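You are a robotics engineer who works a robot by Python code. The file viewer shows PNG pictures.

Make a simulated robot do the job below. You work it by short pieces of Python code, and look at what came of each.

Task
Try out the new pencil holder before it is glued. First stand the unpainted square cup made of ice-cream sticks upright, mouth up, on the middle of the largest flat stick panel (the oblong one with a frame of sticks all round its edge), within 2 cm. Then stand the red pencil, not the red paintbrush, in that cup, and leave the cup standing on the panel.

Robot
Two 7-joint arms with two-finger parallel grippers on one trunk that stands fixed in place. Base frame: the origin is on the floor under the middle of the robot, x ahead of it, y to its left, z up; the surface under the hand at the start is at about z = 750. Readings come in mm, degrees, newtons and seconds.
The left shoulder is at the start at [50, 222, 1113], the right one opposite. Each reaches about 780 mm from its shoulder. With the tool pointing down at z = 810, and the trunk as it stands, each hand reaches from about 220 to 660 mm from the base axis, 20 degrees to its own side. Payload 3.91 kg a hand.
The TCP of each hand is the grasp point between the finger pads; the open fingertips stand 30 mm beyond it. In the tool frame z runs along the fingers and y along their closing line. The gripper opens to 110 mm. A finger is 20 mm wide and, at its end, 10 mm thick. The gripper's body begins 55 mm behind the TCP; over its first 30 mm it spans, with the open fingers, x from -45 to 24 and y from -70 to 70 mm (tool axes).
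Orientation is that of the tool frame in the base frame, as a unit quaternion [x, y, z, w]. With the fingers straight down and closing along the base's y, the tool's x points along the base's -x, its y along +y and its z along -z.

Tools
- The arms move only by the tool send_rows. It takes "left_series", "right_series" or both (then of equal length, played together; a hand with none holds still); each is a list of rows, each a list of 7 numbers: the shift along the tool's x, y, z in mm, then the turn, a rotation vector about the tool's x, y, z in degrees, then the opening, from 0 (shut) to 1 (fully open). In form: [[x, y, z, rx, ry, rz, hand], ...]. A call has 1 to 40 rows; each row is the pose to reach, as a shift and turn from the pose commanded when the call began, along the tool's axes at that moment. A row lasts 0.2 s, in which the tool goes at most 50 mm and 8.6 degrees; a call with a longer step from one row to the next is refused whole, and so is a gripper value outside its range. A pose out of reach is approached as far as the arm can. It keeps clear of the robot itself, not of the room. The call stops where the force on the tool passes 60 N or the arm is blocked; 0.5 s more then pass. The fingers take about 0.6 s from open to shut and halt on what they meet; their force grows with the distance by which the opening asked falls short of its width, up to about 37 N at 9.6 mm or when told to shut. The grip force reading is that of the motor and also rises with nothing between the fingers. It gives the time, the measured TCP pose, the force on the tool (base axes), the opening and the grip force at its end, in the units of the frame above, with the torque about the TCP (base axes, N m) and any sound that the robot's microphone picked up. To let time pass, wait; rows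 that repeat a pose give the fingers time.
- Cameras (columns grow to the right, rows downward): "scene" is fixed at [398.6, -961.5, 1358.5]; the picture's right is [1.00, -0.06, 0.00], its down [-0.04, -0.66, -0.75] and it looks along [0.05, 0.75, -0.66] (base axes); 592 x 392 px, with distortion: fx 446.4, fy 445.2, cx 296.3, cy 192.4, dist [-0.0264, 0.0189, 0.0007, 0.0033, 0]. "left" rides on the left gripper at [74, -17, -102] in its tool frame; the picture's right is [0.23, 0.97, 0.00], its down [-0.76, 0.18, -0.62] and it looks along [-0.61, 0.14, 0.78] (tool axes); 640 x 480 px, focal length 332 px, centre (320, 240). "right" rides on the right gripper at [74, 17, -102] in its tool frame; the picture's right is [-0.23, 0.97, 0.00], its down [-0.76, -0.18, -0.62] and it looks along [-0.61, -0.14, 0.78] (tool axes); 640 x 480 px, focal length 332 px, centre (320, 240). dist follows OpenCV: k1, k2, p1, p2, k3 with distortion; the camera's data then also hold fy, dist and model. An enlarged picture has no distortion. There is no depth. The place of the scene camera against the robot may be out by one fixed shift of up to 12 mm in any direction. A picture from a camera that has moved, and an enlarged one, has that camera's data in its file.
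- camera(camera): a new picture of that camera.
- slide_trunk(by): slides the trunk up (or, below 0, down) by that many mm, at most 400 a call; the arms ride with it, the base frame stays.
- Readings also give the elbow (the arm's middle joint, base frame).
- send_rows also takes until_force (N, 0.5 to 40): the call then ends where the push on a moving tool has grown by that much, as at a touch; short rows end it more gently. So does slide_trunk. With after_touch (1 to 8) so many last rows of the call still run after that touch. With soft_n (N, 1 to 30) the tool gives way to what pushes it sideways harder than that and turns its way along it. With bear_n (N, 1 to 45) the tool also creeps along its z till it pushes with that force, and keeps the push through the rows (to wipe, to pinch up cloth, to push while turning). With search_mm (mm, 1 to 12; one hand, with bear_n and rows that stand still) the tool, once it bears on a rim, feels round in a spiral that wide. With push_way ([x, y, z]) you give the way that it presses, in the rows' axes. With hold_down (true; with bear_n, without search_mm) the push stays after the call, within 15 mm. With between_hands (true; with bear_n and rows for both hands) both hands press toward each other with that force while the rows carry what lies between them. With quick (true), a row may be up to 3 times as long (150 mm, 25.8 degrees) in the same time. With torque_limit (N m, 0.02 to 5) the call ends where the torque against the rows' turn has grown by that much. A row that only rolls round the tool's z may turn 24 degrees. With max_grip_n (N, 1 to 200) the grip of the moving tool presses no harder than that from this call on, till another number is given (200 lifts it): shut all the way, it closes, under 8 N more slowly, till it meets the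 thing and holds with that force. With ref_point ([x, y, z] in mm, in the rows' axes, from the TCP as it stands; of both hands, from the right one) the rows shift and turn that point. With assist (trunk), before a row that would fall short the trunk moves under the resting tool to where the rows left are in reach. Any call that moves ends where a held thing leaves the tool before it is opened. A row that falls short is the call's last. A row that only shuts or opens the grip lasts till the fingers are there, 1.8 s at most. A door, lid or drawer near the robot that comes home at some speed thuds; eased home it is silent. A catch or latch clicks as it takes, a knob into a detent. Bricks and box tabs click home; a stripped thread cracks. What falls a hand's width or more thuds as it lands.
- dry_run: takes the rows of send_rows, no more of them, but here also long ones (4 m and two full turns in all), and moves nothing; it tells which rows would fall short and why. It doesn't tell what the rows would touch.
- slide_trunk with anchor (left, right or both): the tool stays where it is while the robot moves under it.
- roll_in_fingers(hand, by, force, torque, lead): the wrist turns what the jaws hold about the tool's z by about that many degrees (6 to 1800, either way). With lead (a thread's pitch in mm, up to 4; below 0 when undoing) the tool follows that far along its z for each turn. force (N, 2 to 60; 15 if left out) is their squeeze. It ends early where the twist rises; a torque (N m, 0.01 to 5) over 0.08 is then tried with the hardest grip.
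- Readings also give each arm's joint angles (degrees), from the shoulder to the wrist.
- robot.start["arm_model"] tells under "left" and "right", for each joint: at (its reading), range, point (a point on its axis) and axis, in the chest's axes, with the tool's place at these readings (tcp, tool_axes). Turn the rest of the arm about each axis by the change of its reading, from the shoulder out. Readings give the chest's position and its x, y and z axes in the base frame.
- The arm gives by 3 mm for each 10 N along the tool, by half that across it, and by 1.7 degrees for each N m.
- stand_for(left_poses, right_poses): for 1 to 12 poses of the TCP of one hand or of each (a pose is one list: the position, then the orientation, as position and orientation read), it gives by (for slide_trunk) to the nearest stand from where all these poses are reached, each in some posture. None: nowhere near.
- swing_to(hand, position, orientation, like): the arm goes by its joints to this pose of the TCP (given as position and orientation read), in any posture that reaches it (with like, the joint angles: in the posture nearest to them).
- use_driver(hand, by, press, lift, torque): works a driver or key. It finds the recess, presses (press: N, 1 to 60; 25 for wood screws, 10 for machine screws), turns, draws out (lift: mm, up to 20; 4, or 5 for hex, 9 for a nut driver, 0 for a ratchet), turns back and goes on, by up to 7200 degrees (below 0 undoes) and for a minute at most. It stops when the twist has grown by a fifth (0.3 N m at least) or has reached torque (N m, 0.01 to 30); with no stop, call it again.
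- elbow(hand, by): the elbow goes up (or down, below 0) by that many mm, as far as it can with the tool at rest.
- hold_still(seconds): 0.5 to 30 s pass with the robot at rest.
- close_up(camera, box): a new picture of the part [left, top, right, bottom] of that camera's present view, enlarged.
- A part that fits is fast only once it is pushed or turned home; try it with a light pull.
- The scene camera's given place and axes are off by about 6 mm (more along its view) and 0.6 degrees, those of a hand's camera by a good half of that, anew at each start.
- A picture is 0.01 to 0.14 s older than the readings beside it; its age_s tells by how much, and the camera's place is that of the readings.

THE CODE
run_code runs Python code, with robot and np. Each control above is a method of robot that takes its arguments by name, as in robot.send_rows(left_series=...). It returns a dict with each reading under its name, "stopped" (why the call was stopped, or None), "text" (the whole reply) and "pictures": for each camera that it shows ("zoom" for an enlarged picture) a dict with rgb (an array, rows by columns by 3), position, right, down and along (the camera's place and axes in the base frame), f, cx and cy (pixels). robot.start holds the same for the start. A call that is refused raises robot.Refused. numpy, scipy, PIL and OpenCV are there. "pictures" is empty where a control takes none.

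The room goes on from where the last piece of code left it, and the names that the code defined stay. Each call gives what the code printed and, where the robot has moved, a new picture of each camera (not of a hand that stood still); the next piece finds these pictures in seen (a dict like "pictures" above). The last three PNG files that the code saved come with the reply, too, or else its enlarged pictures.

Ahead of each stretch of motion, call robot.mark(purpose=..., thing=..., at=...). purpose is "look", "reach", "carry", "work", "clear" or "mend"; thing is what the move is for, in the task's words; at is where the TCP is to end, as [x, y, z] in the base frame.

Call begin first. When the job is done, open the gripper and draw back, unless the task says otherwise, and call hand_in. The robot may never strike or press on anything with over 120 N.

Request:
begin()

```text
The code runs in /workdir/runs/start0.
clock: 0.0
left_position: [401.8, -39.1, 1072.6]
left_orientation: [-0.001, 1.0, -0.001, 0.0]
left_wrist_force: [-0.3, 0.5, -0.2]
left_wrist_torque: [0.01, -0.05, -0.02]
left_width: 110.1
left_gripper_force: 0.0
left_joint angles: [111.7, 6.7, -88.4, 83.8, -68.9, 96.2, -101.4]
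left_elbow: [329.0, 238.1, 1224.4]
right_position: [261.4, -385.0, 963.6]
right_orientation: [0.0, 1.0, 0.0, 0.0]
right_wrist_force: [-0.5, 0.5, 0.3]
right_wrist_torque: [0.0, -0.01, 0.0]
right_width: 110.0
right_gripper_force: 0.1
right_joint angles: [16.6, 127.8, -28.6, 133.1, 113.8, -61.1, 21.7]
right_elbow: [17.6, -462.2, 1286.7]
trunk travel left (down, up): [-355.0, 127.0]
chest position: [0.5, 0.9, 1113.6]
chest axes: [[1.0, 0.0002, 0.0], [-0.0002, 1.0, 0.0], [0.0, 0.0, 1.0]]
at 0 s; pictures: scene, right, left
```

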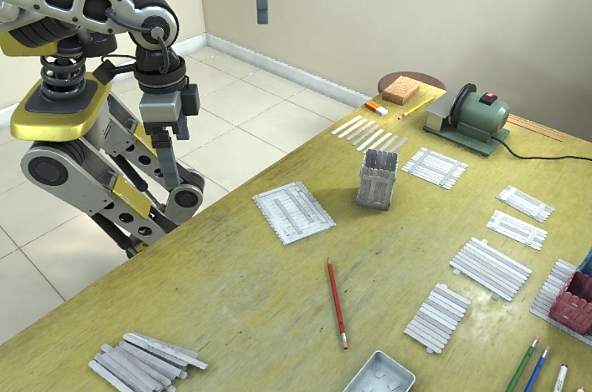

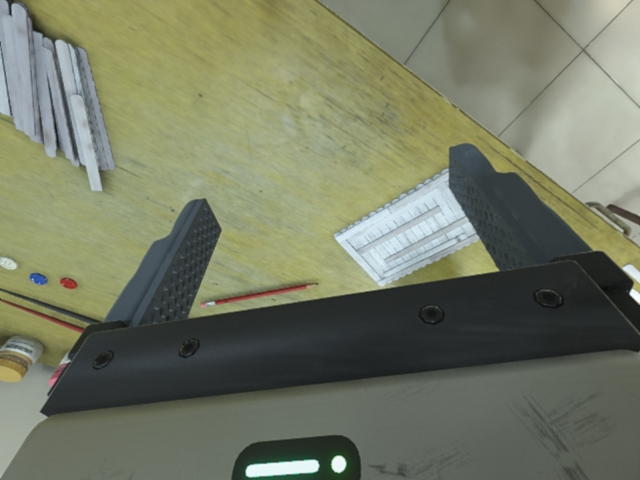

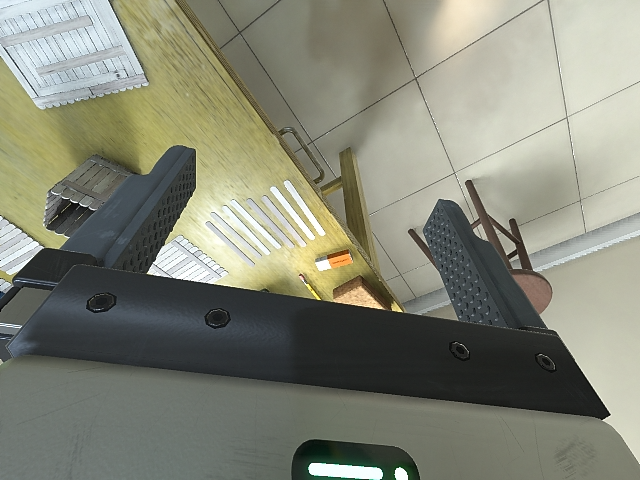

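```python
import cv2
from PIL import Image
print(robot.start.keys())
for k,p in robot.start['pictures'].items():
    print(k,{a:b for a,b in p.items() if a!='rgb'})
print(robot.start['arm_model'])
z1=robot.close_up(camera='scene',box=[325,130,425,230])['pictures']['zoom']
z2=robot.close_up(camera='scene',box=[240,165,350,260])['pictures']['zoom']
z3=robot.close_up(camera='scene',box=[280,245,400,365])['pictures']['zoom']
for z in (z1,z2,z3): print({a:b for a,b in z.items() if a!='rgb'}, z['rgb'].shape)
```

```text
dict_keys(['stopped', 'text', 'clock', 'left_position', 'left_orientation', 'left_wrist_force', 'left_wrist_torque', 'left_width', 'left_gripper_force', 'left_joint angles', 'left_elbow', 'right_position', 'right_orientation', 'right_wrist_force', 'right_wrist_torque', 'right_width', 'right_gripper_force', 'right_joint angles', 'right_elbow', 'trunk travel left (down, up)', 'chest position', 'chest axes', 'pictures', 'arm_model'])
scene {'position': array([ 398.6, -961.5, 1358.5]), 'right': array([ 0.9981, -0.0617,  0.    ]), 'down': array([-0.0406, -0.6566, -0.7531]), 'along': array([ 0.0465,  0.7517, -0.6579]), 'f': 446.4, 'cx': 296.3, 'cy': 192.4, 'fy': 445.2, 'dist': array([-0.0264,  0.0189,  0.0007,  0.0033,  0.    ]), 'model': 'radial', 'age_s': 0.086}
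right {'position': array([ 186.8, -366.2, 1064.3]), 'right': array([ 2.272e-01,  9.738e-01, -3.000e-04]), 'down': array([ 0.7614, -0.1774,  0.6236]), 'along': array([ 0.6072, -0.1419, -0.7818]), 'f': 332.3, 'cx': 320.0, 'cy': 240.0, 'age_s': 0.023}
left {'position': array([ 328.9,  -57.5, 1175. ]), 'right': array([-2.298e-01,  9.732e-01, -6.000e-04]), 'down': array([0.7611, 0.1801, 0.6232]), 'along': array([ 0.6067,  0.1427, -0.7821]), 'f': 332.3, 'cx': 320.0, 'cy': 240.0, 'age_s': 0.046}
{'left': {'at': [111.66, 6.73, -88.38, 83.81, -68.95, 96.25, -101.39], 'range': [[-66.0, 170.0], [-23.0, 147.0], [-147.0, 147.0], [2.0, 144.0], [-164.0, 164.0], [-115.0, 115.0], [-172.0, 172.0]], 'point': [[50.0, 157.8, 0.0], [50.0, 222.2, 0.0], [132.4, 232.7, 32.7], [326.6, 237.3, 110.5], [363.0, 152.0, 127.6], [401.7, -38.8, 148.9], [401.7, -38.8, 93.9]], 'axis': [[0.0, -1.0, 0.0], [-0.3691, 0.0, 0.9294], [-0.923, -0.1173, -0.3665], [0.372, -0.028, -0.9278], [-0.1975, 0.9743, -0.1086], [0.9801, 0.1986, -0.0002], [0.0002, -0.0001, 1.0]], 'slides': [False, False, False, False, False, False, False], 'tcp': [401.6, -38.8, -41.1], 'tool_axes': [[-1.0, -0.0011, 0.0002], [-0.0011, 1.0, 0.0001], [-0.0002, 0.0001, -1.0]]}, 'right': {'at': [16.61, 127.85, -28.64, 133.06, 113.78, -61.11, 21.74], 'range': [[-66.0, 170.0], [-23.0, 147.0], [-147.0, 147.0], [2.0, 144.0], [-164.0, 164.0], [-115.0, 115.0], [-172.0, 172.0]], 'point': [[50.0, -157.8, 0.0], [50.0, -222.2, 0.0], [34.3, -292.7, 52.5], [16.8, -463.1, 172.7], [102.1, -448.8, 135.3], [261.4, -385.3, 40.7], [261.4, -385.3, -14.3]], 'axis': [[0.0, -1.0, 0.0], [-0.9583, 0.0, -0.2859], [-0.1754, -0.7897, 0.5879], [0.2612, 0.5385, 0.8012], [0.8133, 0.3243, -0.4831], [0.3705, -0.9288, 0.0002], [0.0001, -0.0002, -1.0]], 'slides': [False, False, False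, False, False, False, False], 'tcp': [261.4, -385.3, -149.3], 'tool_axes': [[-1.0, -0.0001, -0.0001], [-0.0001, 1.0, -0.0002], [0.0001, -0.0002, -1.0]]}}
{'position': array([ 398.6, -961.5, 1358.5]), 'right': array([ 0.9981, -0.0617,  0.    ]), 'down': array([-0.0406, -0.6566, -0.7531]), 'along': array([ 0.0465,  0.7517, -0.6579]), 'f': 1746.2, 'cx': -11.8, 'cy': 244.8, 'age_s': 0.086} (393, 592, 3)
{'position': array([ 398.6, -961.5, 1358.5]), 'right': array([ 0.9981, -0.0617,  0.    ]), 'down': array([-0.0406, -0.6566, -0.7531]), 'along': array([ 0.0465,  0.7517, -0.6579]), 'f': 1836.7, 'cx': 301.6, 'cy': 113.1, 'age_s': 0.086} (393, 592, 3)
{'position': array([ 398.6, -961.5, 1358.5]), 'right': array([ 0.9981, -0.0617,  0.    ]), 'down': array([-0.0406, -0.6566, -0.7531]), 'along': array([ 0.0465,  0.7517, -0.6579]), 'f': 1449.5, 'cx': 154.5, 'cy': -171.3, 'age_s': 0.086} (393, 592, 3)
at 0 s; pictures: 002_zoom.png, 003_zoom.png, 004_zoom.png
```

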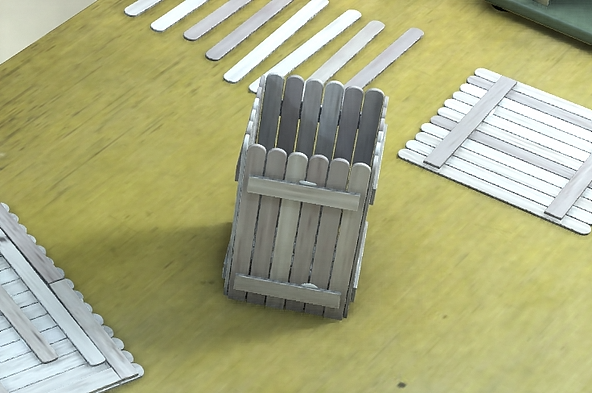

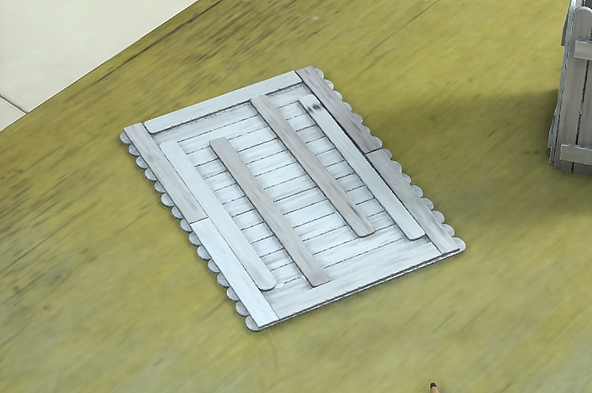

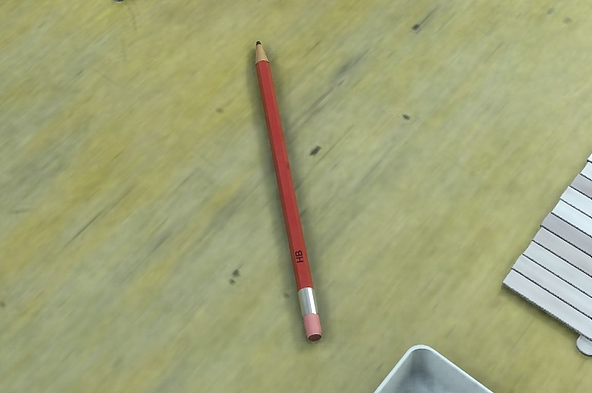

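```python
def ray(p,u,v):
    if 'dist' in p:
        K=np.array([[p['f'],0,p['cx']],[0,p['fy'],p['cy']],[0,0,1]])
        x,y=cv2.undistortPoints(np.array([[[u,v]]],float),K,np.array(p['dist']))[0,0]
    else:
        x=(u-p['cx'])/p['f'];y=(v-p['cy'])/p.get('fy',p['f'])
    d=p['right']*x+p['down']*y+p['along']
    return np.array(p['position'],float),d/np.linalg.norm(d)
def onz(p,u,v,z):
    o,d=ray(p,u,v); return o+d*(z-o[2])/d[2]
def tri(*rs):
    A=np.zeros((3,3));b=np.zeros(3)
    for o,d in rs:
        M=np.eye(3)-np.outer(d,d);A+=M;b+=M@o
    x=np.linalg.solve(A,b)
    return x,[round(float(np.linalg.norm(np.cross(x-o,d))),1) for o,d in rs]
def proj(p,X):
    q=np.array(X,float)-p['position']
    return np.array([p['cx']+p['f']*(q@p['right'])/(q@p['along']),p['cy']+p.get('fy',p['f'])*(q@p['down'])/(q@p['along'])])
np.set_printoptions(precision=1,suppress=True)
l1=robot.close_up(camera='left',box=[20,135,160,255])['pictures']['zoom']
l2=robot.close_up(camera='left',box=[0,0,170,125])['pictures']['zoom']
r1=robot.close_up(camera='right',box=[320,160,500,295])['pictures']['zoom']
```

```text
at 0 s; pictures: 005_zoom.png, 006_zoom.png, 007_zoom.png
```

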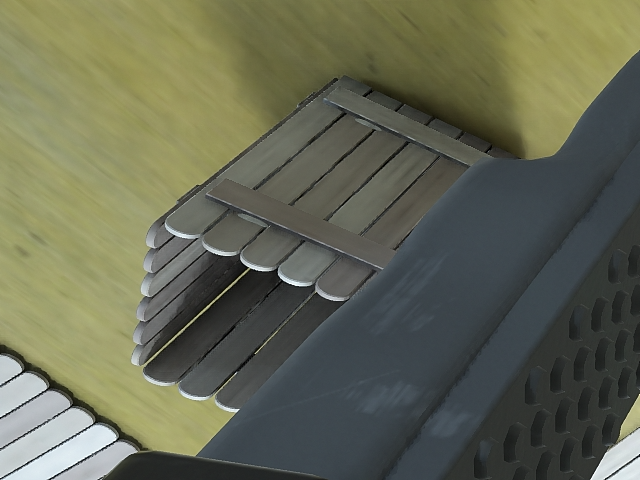

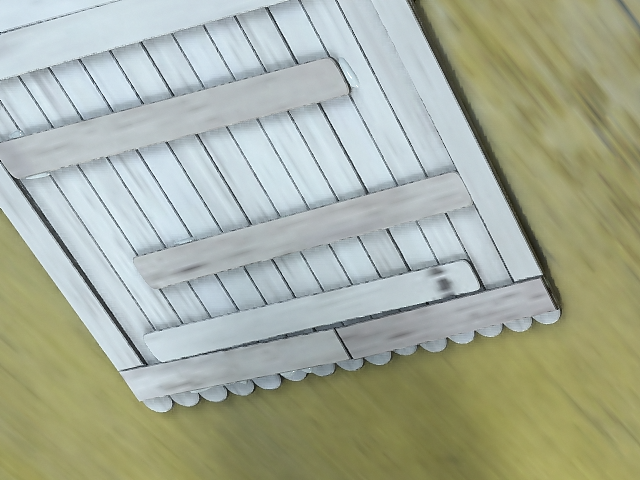

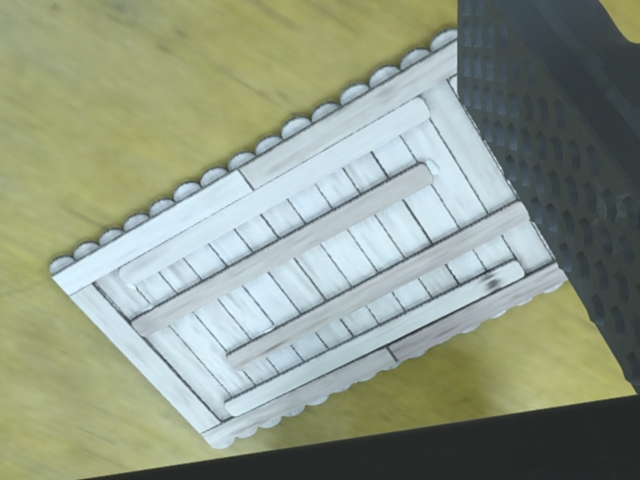

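```python
S=robot.start['pictures']
print('panel corners (scene)')
pc=[onz(z2,*q,753) for q in [(119,131),(316,64),(470,247),(252,334)]]
for q in pc: print(q)
print(np.mean(pc,0))
# batten features
feat={'A near end':((319,283),(8,160),(138,328)),'A far end':((217,141),(340,77),(428,171)),'B near':((365,234),(143,273),(232,362)),'B far':((259,98),(465,189),(524,211)),'knot':((313,108),(444,283),(492,282)),'joint':((374,151),(343,343),(393,355))}
for k,(a,b,c) in feat.items():
    print(k,onz(z2,*a,754),onz(l2,*b,754),onz(r1,*c,754),tri(ray(z2,*a),ray(l2,*b),ray(r1,*c)),tri(ray(l2,*b),ray(r1,*c)))
print('cup')
for a,b in [((361,163),(172,234)),((340,158),(213,253)),((319,155),(251,269)),((298,152),(289,285)),((277,148),(327,299)),((374,88),(152,383)),((354,86),(190,398))]:
    print(tri(ray(z1,*a),ray(l1,*b)))
print('bottom',onz(z1,343,320,750),onz(z1,226,298,750),onz(l1,343,76,750),tri(ray(z1,343,320),ray(l1,343,76)))
print('pencil',onz(z3,258,41,754),onz(z3,314,338,754),onz(S['right'],318,284,754),onz(S['right'],201,305,754))
print(tri(ray(z3,258,41),ray(S['right'],318,284)),tri(ray(z3,314,338),ray(S['right'],201,305)))
r2=robot.close_up(camera='right',box=[190,245,330,350])['pictures']['zoom']
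s4=robot.close_up(camera='scene',box=[380,130,592,392])['pictures']['zoom']
```

```text
panel corners (scene)
[ 350.2 -277.5  753. ]
[ 451.2 -231.6  753. ]
[ 513.3 -368.4  753. ]
[ 410.5 -415.9  753. ]
[ 431.3 -323.4  753. ]
A near end [ 442.  -387.9  754. ] [ 465.7 -384.7  754. ] [ 457.4 -380.4  754. ] (array([ 453.9, -382.5,  755.3]), [12.8, 10.8, 2.8]) (array([ 463. , -382.4,  752.5]), [3.7, 3.7])
A far end [ 398.5 -289.1  754. ] [ 421.6 -286.4  754. ] [ 414.  -282.2  754. ] (array([ 410.2, -285.1,  756.3]), [12.4, 10.7, 2.7]) (array([ 418.2, -283.6,  754. ]), [3.9, 3.9])
B near [ 465.5 -358.   754. ] [ 489.6 -354.9  754. ] [ 480.7 -350.4  754. ] (array([ 477.2, -352.5,  755.7]), [12.5, 11.0, 2.4]) (array([ 486.6, -352.2,  752.9]), [3.9, 3.9])
B far [ 420.6 -257.9  754. ] [ 442.8 -255.7  754. ] [ 436.6 -252.4  754. ] (array([ 431.7, -255. ,  757. ]), [11.9, 10.1, 2.2]) (array([ 440. , -253.5,  754.1]), [3.2, 3.2])
knot [ 447.3 -267.3  754. ] [ 471.3 -265.3  754. ] [ 464.2 -261.6  754. ] (array([ 458.8, -264.1,  757.4]), [12.5, 10.9, 1.9]) (array([ 468.2, -262.8,  754.1]), [3.5, 3.5])
joint [ 474.9 -301.1  754. ] [ 497.1 -298.9  754. ] [ 490.3 -294.8  754. ] (array([ 485.4, -297. ,  756.8]), [11.5, 10.0, 2.0]) (array([ 494. , -296. ,  754.3]), [3.3, 3.3])
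cup
(array([ 609.3, -320.8,  833.9]), [9.2, 9.2])
(array([ 607. , -309.8,  832.6]), [3.1, 3.1])
(array([ 604.1, -299.8,  831. ]), [2.9, 2.9])
(array([ 601. , -289.7,  829.6]), [9.1, 9.1])
(array([ 597.4, -279.3,  828.6]), [14.8, 14.8])
(array([ 621.1, -306.3,  873.3]), [0.0, 0.0])
(array([ 618.3, -296.7,  871.9]), [5.5, 5.5])
bottom [ 616.8 -334.9  750. ] [ 560.5 -315.1  750. ] [ 583.5 -310.2  750. ] (array([ 609.9, -323.2,  731.1]), [13.1, 13.1])
pencil [ 486.6 -449.1  754. ] [ 491.7 -624.6  754. ] [ 500.4 -442.2  754. ] [ 504.2 -613.3  754. ]
(array([ 491.1, -444.3,  755.6]), [6.4, 6.4]) (array([ 498.5, -617.3,  750.7]), [7.6, 7.6])
at 0 s; pictures: 008_zoom.png, 009_zoom.png
```

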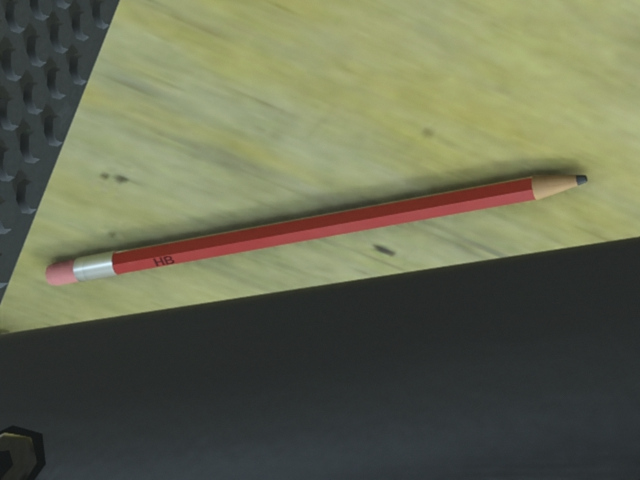

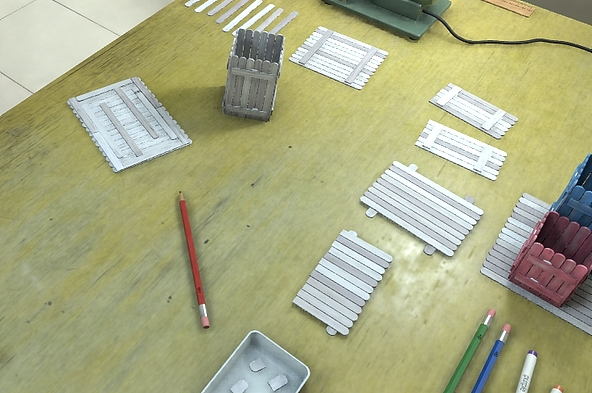

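```python
off=np.array([19,5,0.])
def sh(p):
    q=dict(p); q['position']=p['position']+off; return q
Z1=sh(z1)
for H in (835,840,845,850,855):
    print(H)
    print(' scene front',[onz(Z1,*a,H)[:2] for a in [(257,145),(361,163)]],' back',[onz(Z1,*a,H)[:2] for a in [(275,74),(375,89)]])
    print(' left -x wall',[onz(l1,*a,H)[:2] for a in [(176,235),(327,299)]],' +x wall',[onz(l1,*a,H)[:2] for a in [(153,383),(190,398)]],'front',[onz(l1,*a,H)[:2] for a in [(148,245),(133,362)]])
f1=robot.close_up(camera='right',box=[130,185,250,275])['pictures']['zoom']
f2=robot.close_up(camera='right',box=[420,130,540,220])['pictures']['zoom']
f3=robot.close_up(camera='scene',box=[110,70,230,200])['pictures']['zoom']
```

```text
835
 scene front [array([ 590. , -292.6]), array([ 637.5, -309.7])]  back [array([ 609.7, -234.5]), array([ 658. , -250.5])]
 left -x wall [array([ 597. , -316.5]), array([ 610.8, -277.4])]  +x wall [array([ 658. , -337.6]), array([ 661.9, -327.6])] front [array([ 602.6, -325.4]), array([ 650.4, -341.5])]
840
 scene front [array([ 588.3, -299. ]), array([ 635.4, -315.9])]  back [array([ 607.9, -241.4]), array([ 655.7, -257.3])]
 left -x wall [array([ 593.1, -312.7]), array([ 606.7, -274.1])]  +x wall [array([ 653.2, -333.5]), array([ 657. , -323.6])] front [array([ 598.6, -321.5]), array([ 645.7, -337.4])]
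845
 scene front [array([ 586.7, -305.3]), array([ 633.3, -322. ])]  back [array([ 606. , -248.3]), array([ 653.4, -264. ])]
 left -x wall [array([ 589.1, -308.8]), array([ 602.6, -270.9])]  +x wall [array([ 648.4, -329.4]), array([ 652.1, -319.6])] front [array([ 594.6, -317.5]), array([ 641. , -333.2])]
850
 scene front [array([ 585. , -311.6]), array([ 631.2, -328.2])]  back [array([ 604.2, -255.2]), array([ 651.1, -270.7])]
 left -x wall [array([ 585.2, -305. ]), array([ 598.4, -267.7])]  +x wall [array([ 643.5, -325.2]), array([ 647.2, -315.7])] front [array([ 590.5, -313.6]), array([ 636.3, -329. ])]
855
 scene front [array([ 583.4, -318. ]), array([ 629.1, -334.4])]  back [array([ 602.4, -262.1]), array([ 648.8, -277.5])]
 left -x wall [array([ 581.2, -301.2]), array([ 594.3, -264.4])]  +x wall [array([ 638.7, -321.1]), array([ 642.3, -311.7])] front [array([ 586.5, -309.7]), array([ 631.5, -324.8])]
at 0 s; pictures: 010_zoom.png, 011_zoom.png, 012_zoom.png
```

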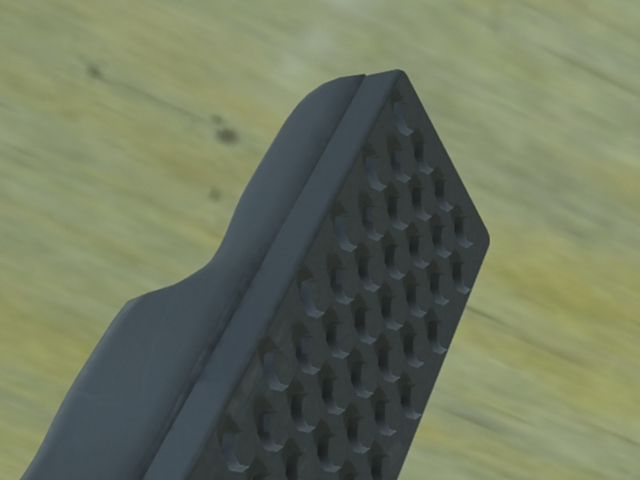

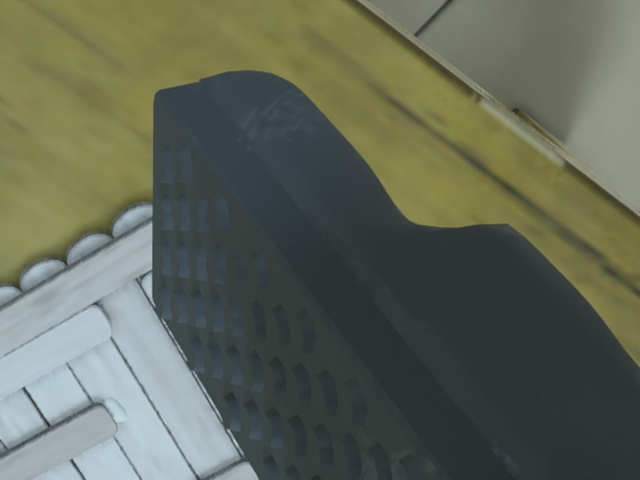

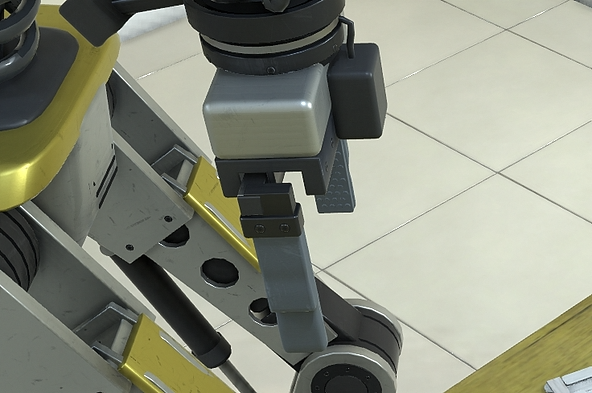

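```python
from scipy.spatial.transform import Rotation as Rot, Slerp
st=robot.start
P0=np.array(st['right_position']);R0=Rot.from_quat(st['right_orientation'])
for t in [(10,55,30),(-10,55,30),(10,-55,30),(-10,-55,30),(10,-62,30),(-10,-62,30)]:
    X=P0+R0.apply(t)
    print(t,X,'scene',proj(f3,X),proj(sh(f3),X),'f1',proj(f1,X),'f2',proj(f2,X))
print(onz(f3,318,213,933.6),onz(f3,355,211,933.6))
Rd=Rot.from_quat([0,1,0,0])
def ori(yaw,pitch):
    # pitch>0: fingers lean outward (away from camera side)
    return Rot.from_euler('z',yaw,degrees=True)*Rot.from_euler('y',-pitch,degrees=True)*Rd
print(ori(0,30).as_matrix().round(2))
def pose(p,R): return [float(a) for a in p]+[float(a) for a in R.as_quat()]
def rel(p,R,Pc,Rc,h):
    return [float(a) for a in Rc.inv().apply(np.array(p,float)-Pc)]+[float(a) for a in (Rc.inv()*R).as_rotvec(degrees=True)]+[float(h)]
for name,p,R in [('cup',(617,-291,835),ori(-19,20)),('cup30',(617,-291,835),ori(-19,30)),('place',(450,-319,840),ori(24.4,20)),('pen',(502,-480,785),ori(91.5,-25)),('ins',(430,-335,1010),ori(45,65)),('ins2',(430,-335,910),ori(45,65))]:
    print(name,robot.stand_for(right_poses=[pose(p,R)])['text'])
seq=[((585,-280,915),ori(-19,25)),((617,-291,835),ori(-19,25)),((617,-291,865),ori(-19,25)),((450,-319,865),ori(24.4,25)),((450,-319,840),ori(24.4,25)),((430,-328,910),ori(24.4,25)),((502,-460,850),ori(91.5,-25)),((502,-480,785),ori(91.5,-25)),((502,-480,900),ori(91.5,-25)),((430,-335,1010),ori(45,65)),((430,-335,910),ori(45,65))]
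print(robot.dry_run(right_series=[rel(p,R,P0,R0,1) for p,R in seq])['text'])
```

```text
(10, 55, 30) [ 251.4 -330.   933.6] scene [344.6 211.6] [309.  217.9] f1 [1663.2 -210.5] f2 [116.6  82.9]
(-10, 55, 30) [ 271.4 -330.   933.6] scene [380.5 210.4] [345.3 216.7] f1 [1664.3   12.5] f2 [117.7 305.9]
(10, -55, 30) [ 251.4 -440.   933.6] scene [317.  336.7] [276.8 344.7] f1 [346.4  68.9] f2 [-1200.2   362.3]
(-10, -55, 30) [ 271.4 -440.   933.6] scene [357.4 335.2] [317.6 343.1] f1 [444.9 250.1] f2 [-1101.7   543.5]
(10, -62, 30) [ 251.4 -447.   933.6] scene [315.  345.8] [274.5 353.8] f1 [271.7  84.8] f2 [-1274.9   378.2]
(-10, -62, 30) [ 271.4 -447.   933.6] scene [355.7 344.2] [315.6 352.2] f1 [375.1 263.7] f2 [-1171.5   557.1]
[ 236.7 -330.5  933.6] [ 257.2 -329.8  933.6]
[[-0.9  0.   0.5]
 [ 0.   1.   0. ]
 [-0.5  0.  -0.9]]
cup by: -100.0
cup30 by: -100.0
place by: 0.0
pen by: -100.0
ins by: 0.0
ins2 by: 0.0
every row is in reach
at 0 s; pictures: scene
```

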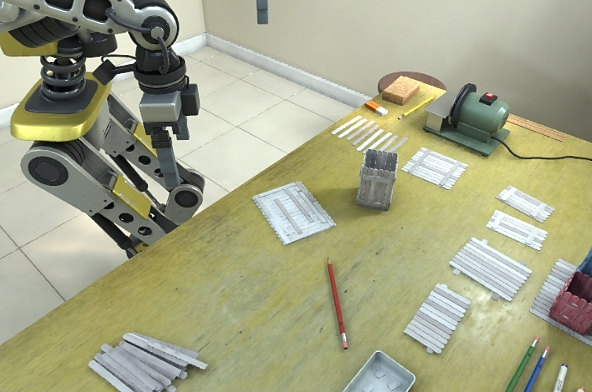

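```python
cmd={'p':P0.copy(),'R':R0,'h':1.0}
def plan(way,vmax=42,wmax=7.5,blend=0.0,nmin=3,ramp=2.5):
    """way: list of (p,R,h). smooth time law through the waypoints; returns list of (p,R,h)"""
    ps=[cmd['p']]+[np.array(w[0],float) for w in way]
    Rs=[cmd['R']]+[w[1] for w in way]
    hs=[cmd['h']]+[w[2] for w in way]
    L=[max(np.linalg.norm(ps[i+1]-ps[i])/vmax,np.degrees((Rs[i].inv()*Rs[i+1]).magnitude())/wmax,1e-3) for i in range(len(way))]
    s=np.r_[0,np.cumsum(L)];T=s[-1]
    sl=Slerp(s,Rot.concatenate(Rs));ps=np.array(ps)
    def at(u):
        w=min(blend,u,T-u)
        us=np.clip(u+np.linspace(-w,w,21),0,T)
        p=np.array([np.interp(us,s,ps[:,k]).mean() for k in range(3)])
        return p,sl(us).mean(),float(np.interp(u,s,hs))
    n=max(nmin,int(np.ceil(T+ramp)))
    t=np.linspace(0,n,n*50+1);r=min(ramp,n/2)
    v=np.minimum(1,np.minimum(t,n-t)/r);c=np.cumsum(v);c=c/c[-1]*T
    return [at(min(T,c[i*50])) for i in range(1,n+1)]
def rows_of(tr): return [rel(p,R,cmd['p'],cmd['R'],h) for p,R,h in tr]
def show(r):
    print('stopped',r['stopped'],'t',r['clock'])
    for k in ('right_position','right_orientation','right_wrist_force','right_wrist_torque','right_width','right_gripper_force','right_joint angles','right_elbow','chest position'): print(' ',k,r.get(k))
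def run(tr,**kw):
    r=robot.send_rows(right_series=rows_of(tr),**kw)
    if r['stopped']:
        cmd['p']=np.array(r['right_position'],float);cmd['R']=Rot.from_quat(r['right_orientation'])
    else:
        cmd['p'],cmd['R']=tr[-1][0].copy(),tr[-1][1]
    cmd['h']=tr[-1][2]
    print(r['text']);return r
Rc=ori(-19,18); cupc=np.array([616,-291,835.])
pre=cupc-Rc.apply([0,0,90])
tr=plan([(pre,Rc,1.0)])
d=robot.dry_run(right_series=rows_of(tr));print(len(tr),pre,d['text'])
if 'every row' in d['text']:
    robot.mark(purpose='reach',thing='unpainted square cup',at=[float(a) for a in cupc])
    rA=run(tr)
```

```text
11 [ 589.7 -281.9  920.6] every row is in reach
clock: 2.7
left_position: [401.8, -39.2, 1073.0]
left_orientation: [-0.001, 1.0, -0.001, 0.0]
left_wrist_force: [-0.4, -0.9, 0.3]
left_wrist_torque: [-0.02, 0.0, -0.01]
left_width: 110.1
left_gripper_force: 0.2
left_joint angles: [111.7, 6.7, -88.4, 83.8, -69.0, 96.2, -101.4]
left_elbow: [329.0, 238.1, 1224.4]
right_position: [587.4, -281.8, 919.6]
right_orientation: [0.164, 0.974, -0.026, 0.155]
right_wrist_force: [-0.4, -0.5, 0.3]
right_wrist_torque: [0.02, 0.0, 0.01]
right_width: 110.0
right_gripper_force: 0.0
right_joint angles: [-65.5, 146.7, 44.0, 76.4, 103.5, -55.2, 55.4]
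right_elbow: [291.1, -374.3, 1207.8]
right joints allow a turn about the tool's z of: [110.0, -220.0]
trunk travel left (down, up): [-355.0, 127.0]
chest position: [0.4, 0.9, 1114.0]
chest axes: [[1.0, 0.0, 0.0001], [0.0, 1.0, 0.0], [-0.0001, 0.0, 1.0]]
at 3 s; pictures: scene, right
```

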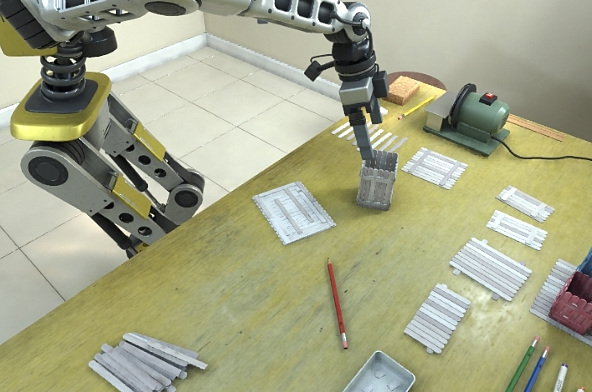

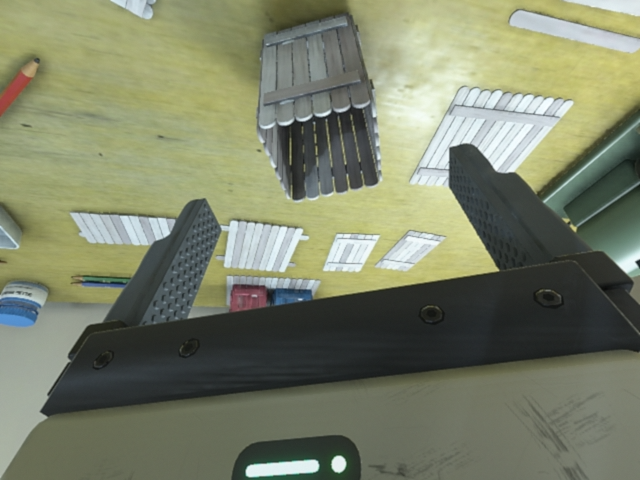

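```python
A=seen['right'];print({a:b for a,b in A.items() if a!='rgb'})
a1=robot.close_up(camera='right',box=[185,0,455,205])['pictures']['zoom']
a2=robot.close_up(camera='right',box=[0,0,170,125])['pictures']['zoom']
a3=robot.close_up(camera='scene',box=[310,90,440,220])['pictures']['zoom']
seq=[(cupc,Rc),(cupc+[0,0,30],Rc),((450,-319,865),ori(24.4,18)),((450,-319,840),ori(24.4,18)),((430,-328,910),ori(24.4,18)),((502,-460,850),ori(91.5,-25)),((502,-480,785),ori(91.5,-25)),((502,-480,900),ori(91.5,-25)),((430,-335,1010),ori(45,65)),((430,-335,910),ori(45,65))]
print(robot.dry_run(right_series=[rel(p,R,cmd['p'],cmd['R'],1) for p,R in seq])['text'])
```

```text
{'position': array([ 497.9, -231.6,  993.4]), 'right': array([0.5, 0.8, 0.1]), 'down': array([ 0.4, -0.3,  0.8]), 'along': array([ 0.7, -0.4, -0.6]), 'f': 332.3, 'cx': 320.0, 'cy': 240.0, 'age_s': 0.021}
right hand would fall short: row 1, 2, 3, 7 (row 1: joint 1, 2 at its end (1 is at the shoulder); short by 80.0 mm and 0.0 degrees; another posture of the arm reaches the last pose; with assist the robot looks for a place from which the rows are in reach)
at 3 s; pictures: scene, 024_zoom.png, 025_zoom.png, 026_zoom.png
```

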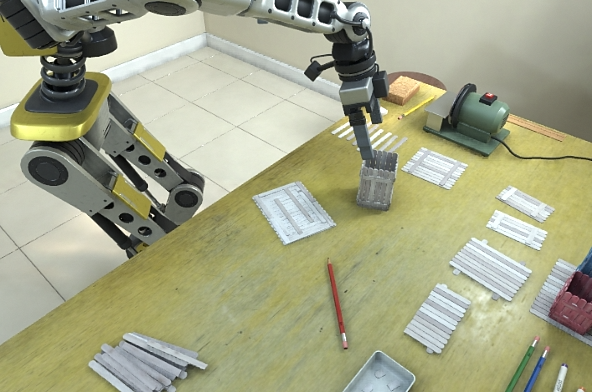

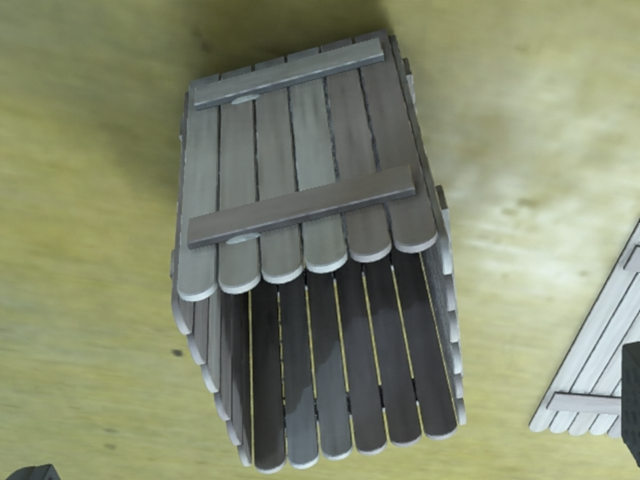

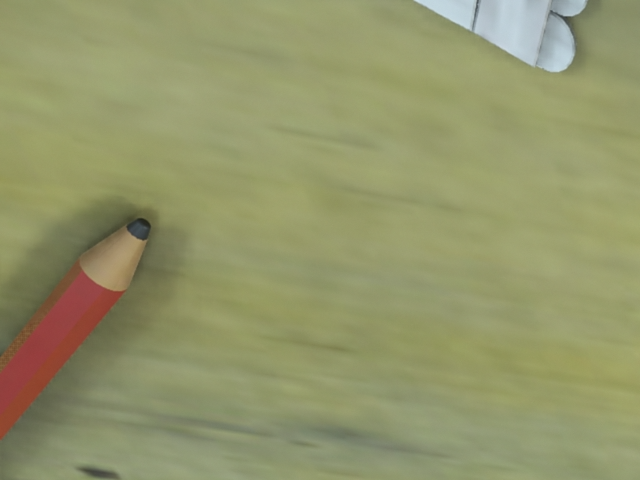

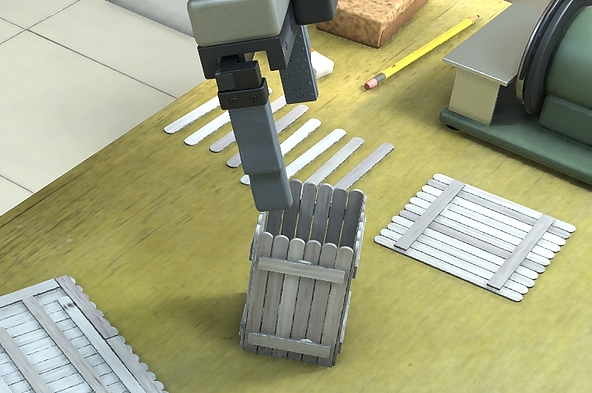

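```python
from scipy.optimize import least_squares
# observations: (camera kind, picture, point name or fixed xyz, u, v)
obs=[]
def fx(P,R,t): return np.array(P)+R.apply(t)
obs+=[('r',f1,fx(P0,R0,(10,-55,30)),402,67),('r',f1,fx(P0,R0,(-10,-55,30)),491,240),('r',f2,fx(P0,R0,(10,55,30)),155,90),('r',f2,fx(P0,R0,(-10,55,30)),153,305)]
obs+=[('s',f3,fx(P0,R0,(10,55,30)),318,213),('s',f3,fx(P0,R0,(-10,55,30)),355,211)]
PA=rA['right_position'];RA=Rot.from_quat(rA['right_orientation'])
obs+=[('s',a3,fx(PA,RA,(10,55,30)),288,104),('s',a3,fx(PA,RA,(-10,55,30)),317,100)]
for k,(a,b,c) in feat.items(): obs+=[('s',z2,k,*a),('l',l2,k,*b),('r',r1,k,*c)]
obs+=[('s',z3,'tip',258,41),('r',r2,'tip',587,179),('r',a2,'tip',144,222)]
obs+=[('s',z3,'er',314,338),('r',r2,'er',47,275)]
obs+=[('s',z3,'spot',315,151),('r',r2,'spot',383,249)]
obs+=[('l',l1,'w0',176,236),('r',a1,'w0',197,298),('l',l1,'w4',329,299),('r',a1,'w4',372,259),('l',l1,'e0',154,383),('r',a1,'e0',270,471),('l',l1,'e1',191,398),('r',a1,'e1',305,467)]
obs+=[('l',l1,'f0',149,246),('r',a1,'f0',186,332),('s',z1,'f0',257,145),('l',l1,'f5',134,363),('r',a1,'f5',246,464),('s',z1,'f5',361,163)]
obs+=[('r',a1,'b0',449,272),('s',z1,'b0',275,74),('r',a1,'b5',463,423),('s',z1,'b5',375,89)]
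obs+=[('r',a1,'sp2',177,353),('s',z1,'sp2',402,385)]
def corr(p,e):
    M=np.array([p['right'],p['down'],p['along']]).T
    M2=M@Rot.from_rotvec(e[3:],degrees=True).as_matrix()
    q=dict(p);q['position']=p['position']+M@e[:3];q['right'],q['down'],q['along']=M2.T
    return q
def BA(obs):
    names=sorted({o[2] for o in obs if isinstance(o[2],str)})
    X0=[tri(*[ray(o[1],o[3],o[4]) for o in obs if isinstance(o[2],str) and o[2]==n])[0] for n in names]
    ci={'r':0,'l':6,'s':12}
    sig=np.array([2,2,3,.3,.3,.3]*2+[8,8,10,.5,.5,.5])
    def res(x):
        out=list(x[:18]/sig)
        for c,p,n,u,v in obs:
            X=x[18+3*names.index(n):21+3*names.index(n)] if isinstance(n,str) else n
            out+=list((proj(corr(p,x[ci[c]:ci[c]+6]),X)-[u,v])/2.0)
        return np.array(out)
    s=least_squares(res,np.r_[np.zeros(18),np.ravel(X0)],loss='soft_l1')
    E={c:s.x[i:i+6] for c,i in ci.items()}
    return E,{n:s.x[18+3*i:21+3*i] for i,n in enumerate(names)},res(s.x)[18:].reshape(-1,2)*2
E,PT,rs=BA(obs)
np.set_printoptions(precision=2,suppress=True)
print(E);[print(k,v) for k,v in PT.items()];print(np.abs(rs).max(1))
cc=np.mean([PT[k] for k in ('f0','f5','b0','b5')],0);dv=PT['f5']-PT['f0']+PT['b5']-PT['b0'];print('cup',cc,np.degrees(np.arctan2(dv[1],dv[0])))
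dv=PT['b0']-PT['f0']+PT['b5']-PT['f5'];print(np.degrees(np.arctan2(dv[1],dv[0]))-90,np.linalg.norm(dv)/2)
zp=np.mean([PT[k][2] for k in feat])
pc=[onz(corr(z2,E['s']),*q,zp-2) for q in [(119,131),(316,64),(470,247),(252,334)]];print(pc,np.mean(pc,0))
```

```text
{'r': array([-2.5 , -0.49, -2.55, -0.35, -0.43, -0.19]), 'l': array([ 0.19, -1.78, -2.73,  0.19, -0.13,  0.4 ]), 's': array([ 9.68, -1.84, -1.71, -0.02,  0.44, -0.31])}
A far end [ 415.21 -287.09  753.42]
A near end [ 458.93 -386.01  753.41]
B far [ 437.15 -256.8   753.62]
B near [ 482.71 -355.93  753.57]
b0 [ 603.47 -257.18  851.17]
b5 [ 649.35 -273.3   851.1 ]
e0 [ 639.41 -329.01  847.03]
e1 [ 644.06 -319.95  846.52]
er [ 508.07 -624.31  753.94]
f0 [ 583.92 -314.16  850.87]
f5 [ 629.55 -330.31  850.33]
joint [ 491.06 -299.86  754.23]
knot [ 464.98 -266.19  754.03]
sp2 [ 653.1  -380.59  750.87]
spot [ 524.43 -519.02  749.55]
tip [ 503.47 -448.31  754.01]
w0 [ 578.7  -306.22  850.55]
w4 [ 594.15 -270.44  847.31]
[0.96 3.74 2.32 1.94 0.43 1.02 5.   3.45 0.62 0.15 0.75 0.54 0.95 1.21
 0.68 0.69 0.55 0.66 0.66 0.57 1.6  0.74 0.59 1.62 1.16 0.32 0.27 0.73
 0.48 0.09 0.06 0.24 0.15 0.23 0.21 0.69 0.36 0.25 0.23 0.62 0.59 0.61
 1.42 2.39 0.47 0.48 0.28 0.69 2.5  0.07 0.12 0.33 0.49]
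cup [ 616.57 -293.74  850.87] -19.4236597463805
-19.04514945603968 60.29435783913977
[array([ 366.78, -275.56,  751.71]), array([ 468.38, -228.59,  751.71]), array([ 530.7 , -365.67,  751.71]), array([ 426.97, -414.1 ,  751.71])] [ 448.21 -320.98  751.71]
at 3 s; pictures: none, as the robot has not moved
```

```python
def brief(r):
    print('stopped:',r['stopped'],'| t',r['clock'])
    print('\n'.join(l for l in r['text'].split('\n') if not l.startswith('left') and not l.startswith('chest axes') and not l.startswith('clock')))
def run(tr,**kw):
    r=robot.send_rows(right_series=rows_of(tr),**kw)
    if r['stopped']:
        cmd['p']=np.array(r['right_position'],float);cmd['R']=Rot.from_quat(r['right_orientation'])
    else:
        cmd['p'],cmd['R']=tr[-1][0].copy(),tr[-1][1]
    cmd['h']=tr[-1][2]
    brief(r);print('cmd',cmd['p']);return r
Rc=ori(-19.3,29); g=np.array([612.3,-292.1,835.])
tr=plan([(g+[0,0,100],Rc,0.95)],ramp=1.5)
d=robot.dry_run(right_series=rows_of(tr));print(len(tr),d['text'])
if 'every row' in d['text']:
    robot.mark(purpose='reach',thing='unpainted square cup',at=[float(a) for a in g])
    r=run(tr)
    err=np.array(r['right_position'])-cmd['p'];print(err)
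    if np.linalg.norm(err)<5:
        rB=robot.slide_trunk(by=-100);brief(rB);cmd['p']=cmd['p']+[0,0,-100]
```

```text
3 every row is in reach
stopped: None | t 3.8
right_position: [611.0, -293.3, 936.4]
right_orientation: [0.16, 0.955, -0.042, 0.245]
right_wrist_force: [-0.1, 0.0, -0.6]
right_wrist_torque: [-0.03, -0.01, 0.01]
right_width: 104.9
right_gripper_force: 0.0
right_joint angles: [-62.6, 147.0, 40.1, 79.3, 93.0, -47.6, 64.2]
right_elbow: [284.5, -375.4, 1216.5]
right joints allow a turn about the tool's z of: [100.0, -230.0]
trunk travel left (down, up): [-355.0, 127.0]
chest position: [0.5, 0.9, 1113.9]
cmd [ 612.3 -292.1  935. ]
[-1.3 -1.2  1.4]
stopped: None | t 5.6
right_position: [612.1, -291.6, 836.2]
right_orientation: [0.16, 0.955, -0.042, 0.245]
right_wrist_force: [-0.4, 0.6, 0.5]
right_wrist_torque: [-0.04, 0.02, 0.01]
right_width: 104.9
right_gripper_force: 0.1
right_joint angles: [-62.9, 146.8, 40.8, 79.1, 92.7, -48.1, 64.1]
right_elbow: [286.7, -374.9, 1113.2]
trunk travel left (down, up): [-255.0, 227.0]
chest position: [1.8, 0.3, 1013.2]
at 6 s; pictures: scene, right, left
```

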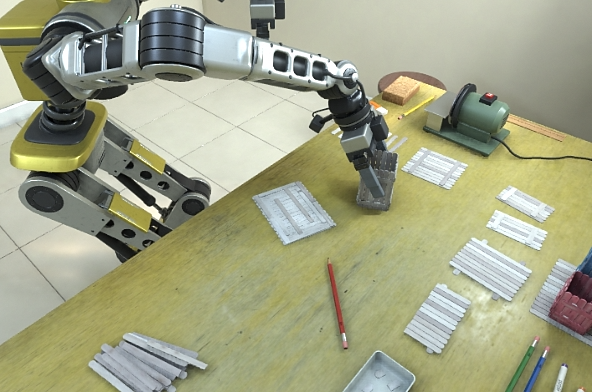

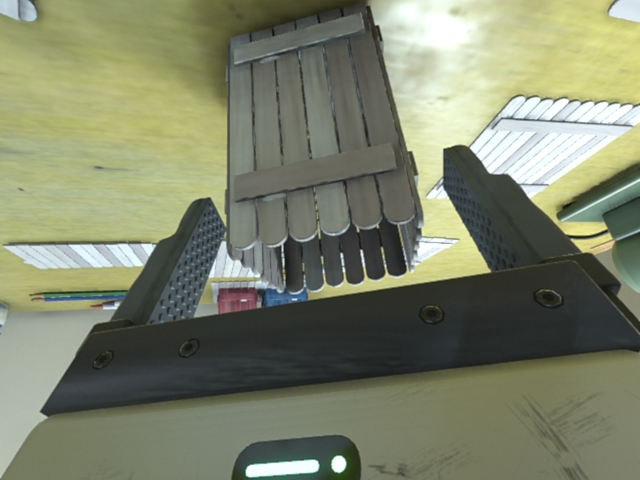

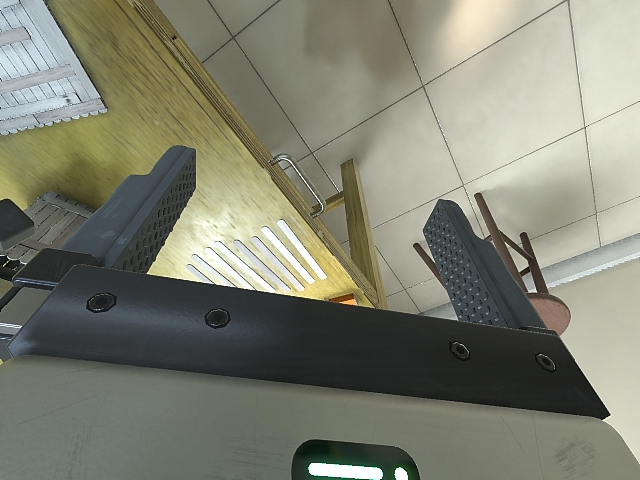

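```python
cupxy=np.array([616.3,-293.5,0]);pan=np.array([448.2,-321,0])
gP=np.array(rB['right_position']);cmd['p']=gP.copy()
dyaw=24.6+19.3
Rp=ori(24.6,29)
o=Rot.from_euler('z',dyaw,degrees=True).apply((gP-cupxy)*[1,1,0])
place=pan+o+[0,0,gP[2]+4]
print(place)
way=[(gP+[0,0,40],Rc,0),(place+[0,0,40],Rp,0),(place+[0,0,10],Rp,0)]
cmdh=cmd['h'];cmd['h']=0
tr=plan(way,vmax=32,wmax=6,blend=0.8);cmd['h']=cmdh
d=robot.dry_run(right_series=rows_of(tr+[(place-[0,0,4],Rp,0)]));print(len(tr),d['text'])
if 'every row' in d['text']:
    rC=run([(cmd['p'],Rc,0.0)],max_grip_n=12)
```

```text
[ 443.86 -322.54  840.2 ]
13 every row is in reach
stopped: None | t 8.5
right_position: [612.2, -291.4, 835.9]
right_orientation: [0.16, 0.955, -0.041, 0.245]
right_wrist_force: [-0.1, -0.4, -0.2]
right_mean force: [0.2, -0.06, 0.02]
right_wrist_torque: [-0.01, -0.04, -0.01]
right_width: 67.3
right_gripper_force: 9.4
right_joint angles: [-62.9, 146.8, 40.8, 79.1, 92.7, -48.0, 64.1]
right_elbow: [286.7, -374.9, 1113.2]
right joints allow a turn about the tool's z of: [100.0, -230.0]
trunk travel left (down, up): [-255.0, 227.0]
chest position: [1.8, 0.3, 1013.1]
cmd [ 612.1 -291.6  836.2]
at 9 s; pictures: scene, right
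```

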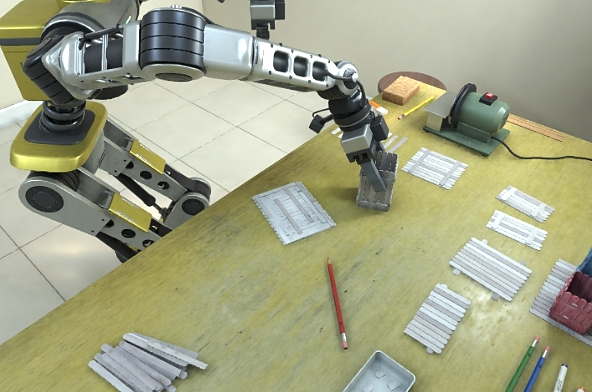

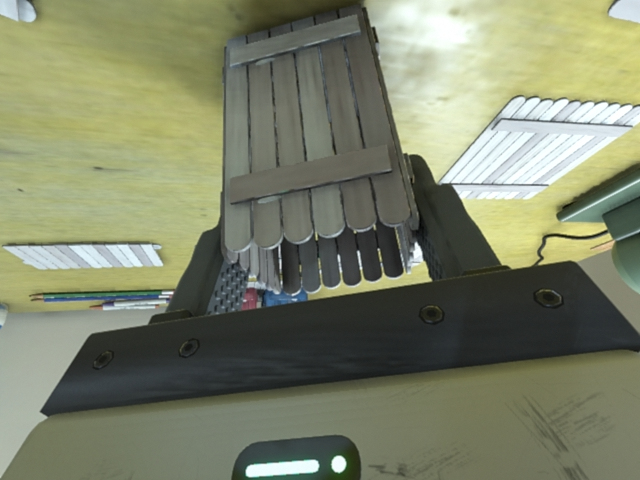

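```python
place=pan+Rot.from_euler('z',24.6,degrees=True).apply([-4.5,0,0])+[0,0,gP[2]+4]
way=[(gP+[0,0,42],Rc,0),(place+[0,0,40],Rp,0),(place+[0,0,8],Rp,0)]
tr=plan(way,vmax=30,wmax=6,blend=0.8)
robot.mark(purpose='carry',thing='unpainted square cup',at=[float(a) for a in place])
rD=run(tr)
d1=robot.close_up(camera='scene',box=[235,140,355,260])['pictures']['zoom']
d2=robot.camera(camera='left')['pictures']['left']
```

```text
stopped: None | t 11.6
right_position: [441.7, -324.7, 846.5]
right_orientation: [-0.209, 0.945, 0.054, 0.246]
right_wrist_force: [1.2, -0.1, -0.3]
right_wrist_torque: [-0.01, 0.03, 0.01]
right_width: 67.3
right_gripper_force: 9.5
right_joint angles: [-38.7, 104.2, 32.4, 117.3, 90.2, -50.1, 12.9]
right_elbow: [112.8, -506.4, 1069.9]
right joints allow a turn about the tool's z of: [160.0, -180.0]
trunk travel left (down, up): [-255.0, 227.0]
chest position: [1.8, 0.2, 1013.1]
cmd [ 444.11 -322.87  848.2 ]
at 12 s; pictures: scene, right, 037_zoom.png
```

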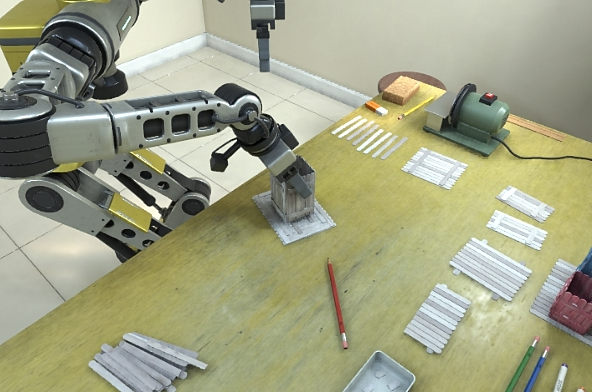

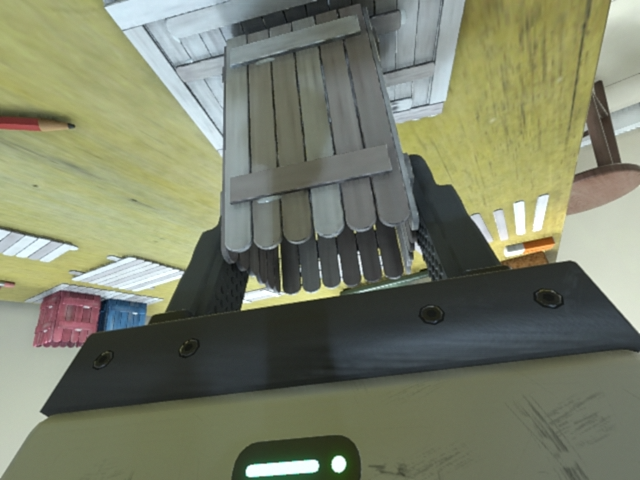

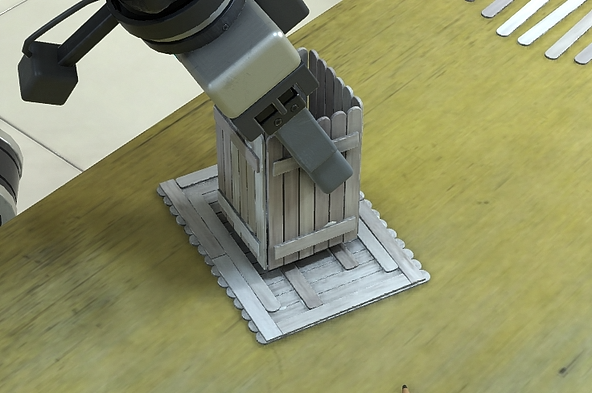

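```python
cmd['p']=np.array(rD['right_position'])
tr=[(np.array([place[0],place[1],z]),Rp,0) for z in (843,841.5,840.5,839.7,839.0,838.3,837.6,837)]
rE=run(tr,until_force=2.5)
e1=robot.close_up(camera='scene',box=[235,140,355,260])['pictures']['zoom']
```

```text
stopped: stopped in row 8 (right hand): the force on the tool changed by as much as was asked; the commanded pose now lies on the row's line, as far along as the tool got | t 13.9
right_position: [444.9, -321.0, 839.0]
right_orientation: [-0.209, 0.945, 0.054, 0.245]
right_wrist_force: [-1.0, 0.3, -0.7]
right_wrist_torque: [0.04, 0.03, -0.02]
right_width: 67.3
right_gripper_force: 9.4
right_joint angles: [-40.4, 105.6, 32.0, 116.8, 89.7, -47.9, 13.7]
right_elbow: [121.7, -508.4, 1072.1]
right joints allow a turn about the tool's z of: [160.0, -180.0]
trunk travel left (down, up): [-255.0, 227.0]
chest position: [1.8, 0.3, 1013.1]
stopped in row 8 (right hand): the force on the tool changed by as much as was asked; the commanded pose now lies on the row's line, as far along as the tool got
cmd [ 444.9 -321.   839. ]
at 14 s; pictures: scene, right, 041_zoom.png
```

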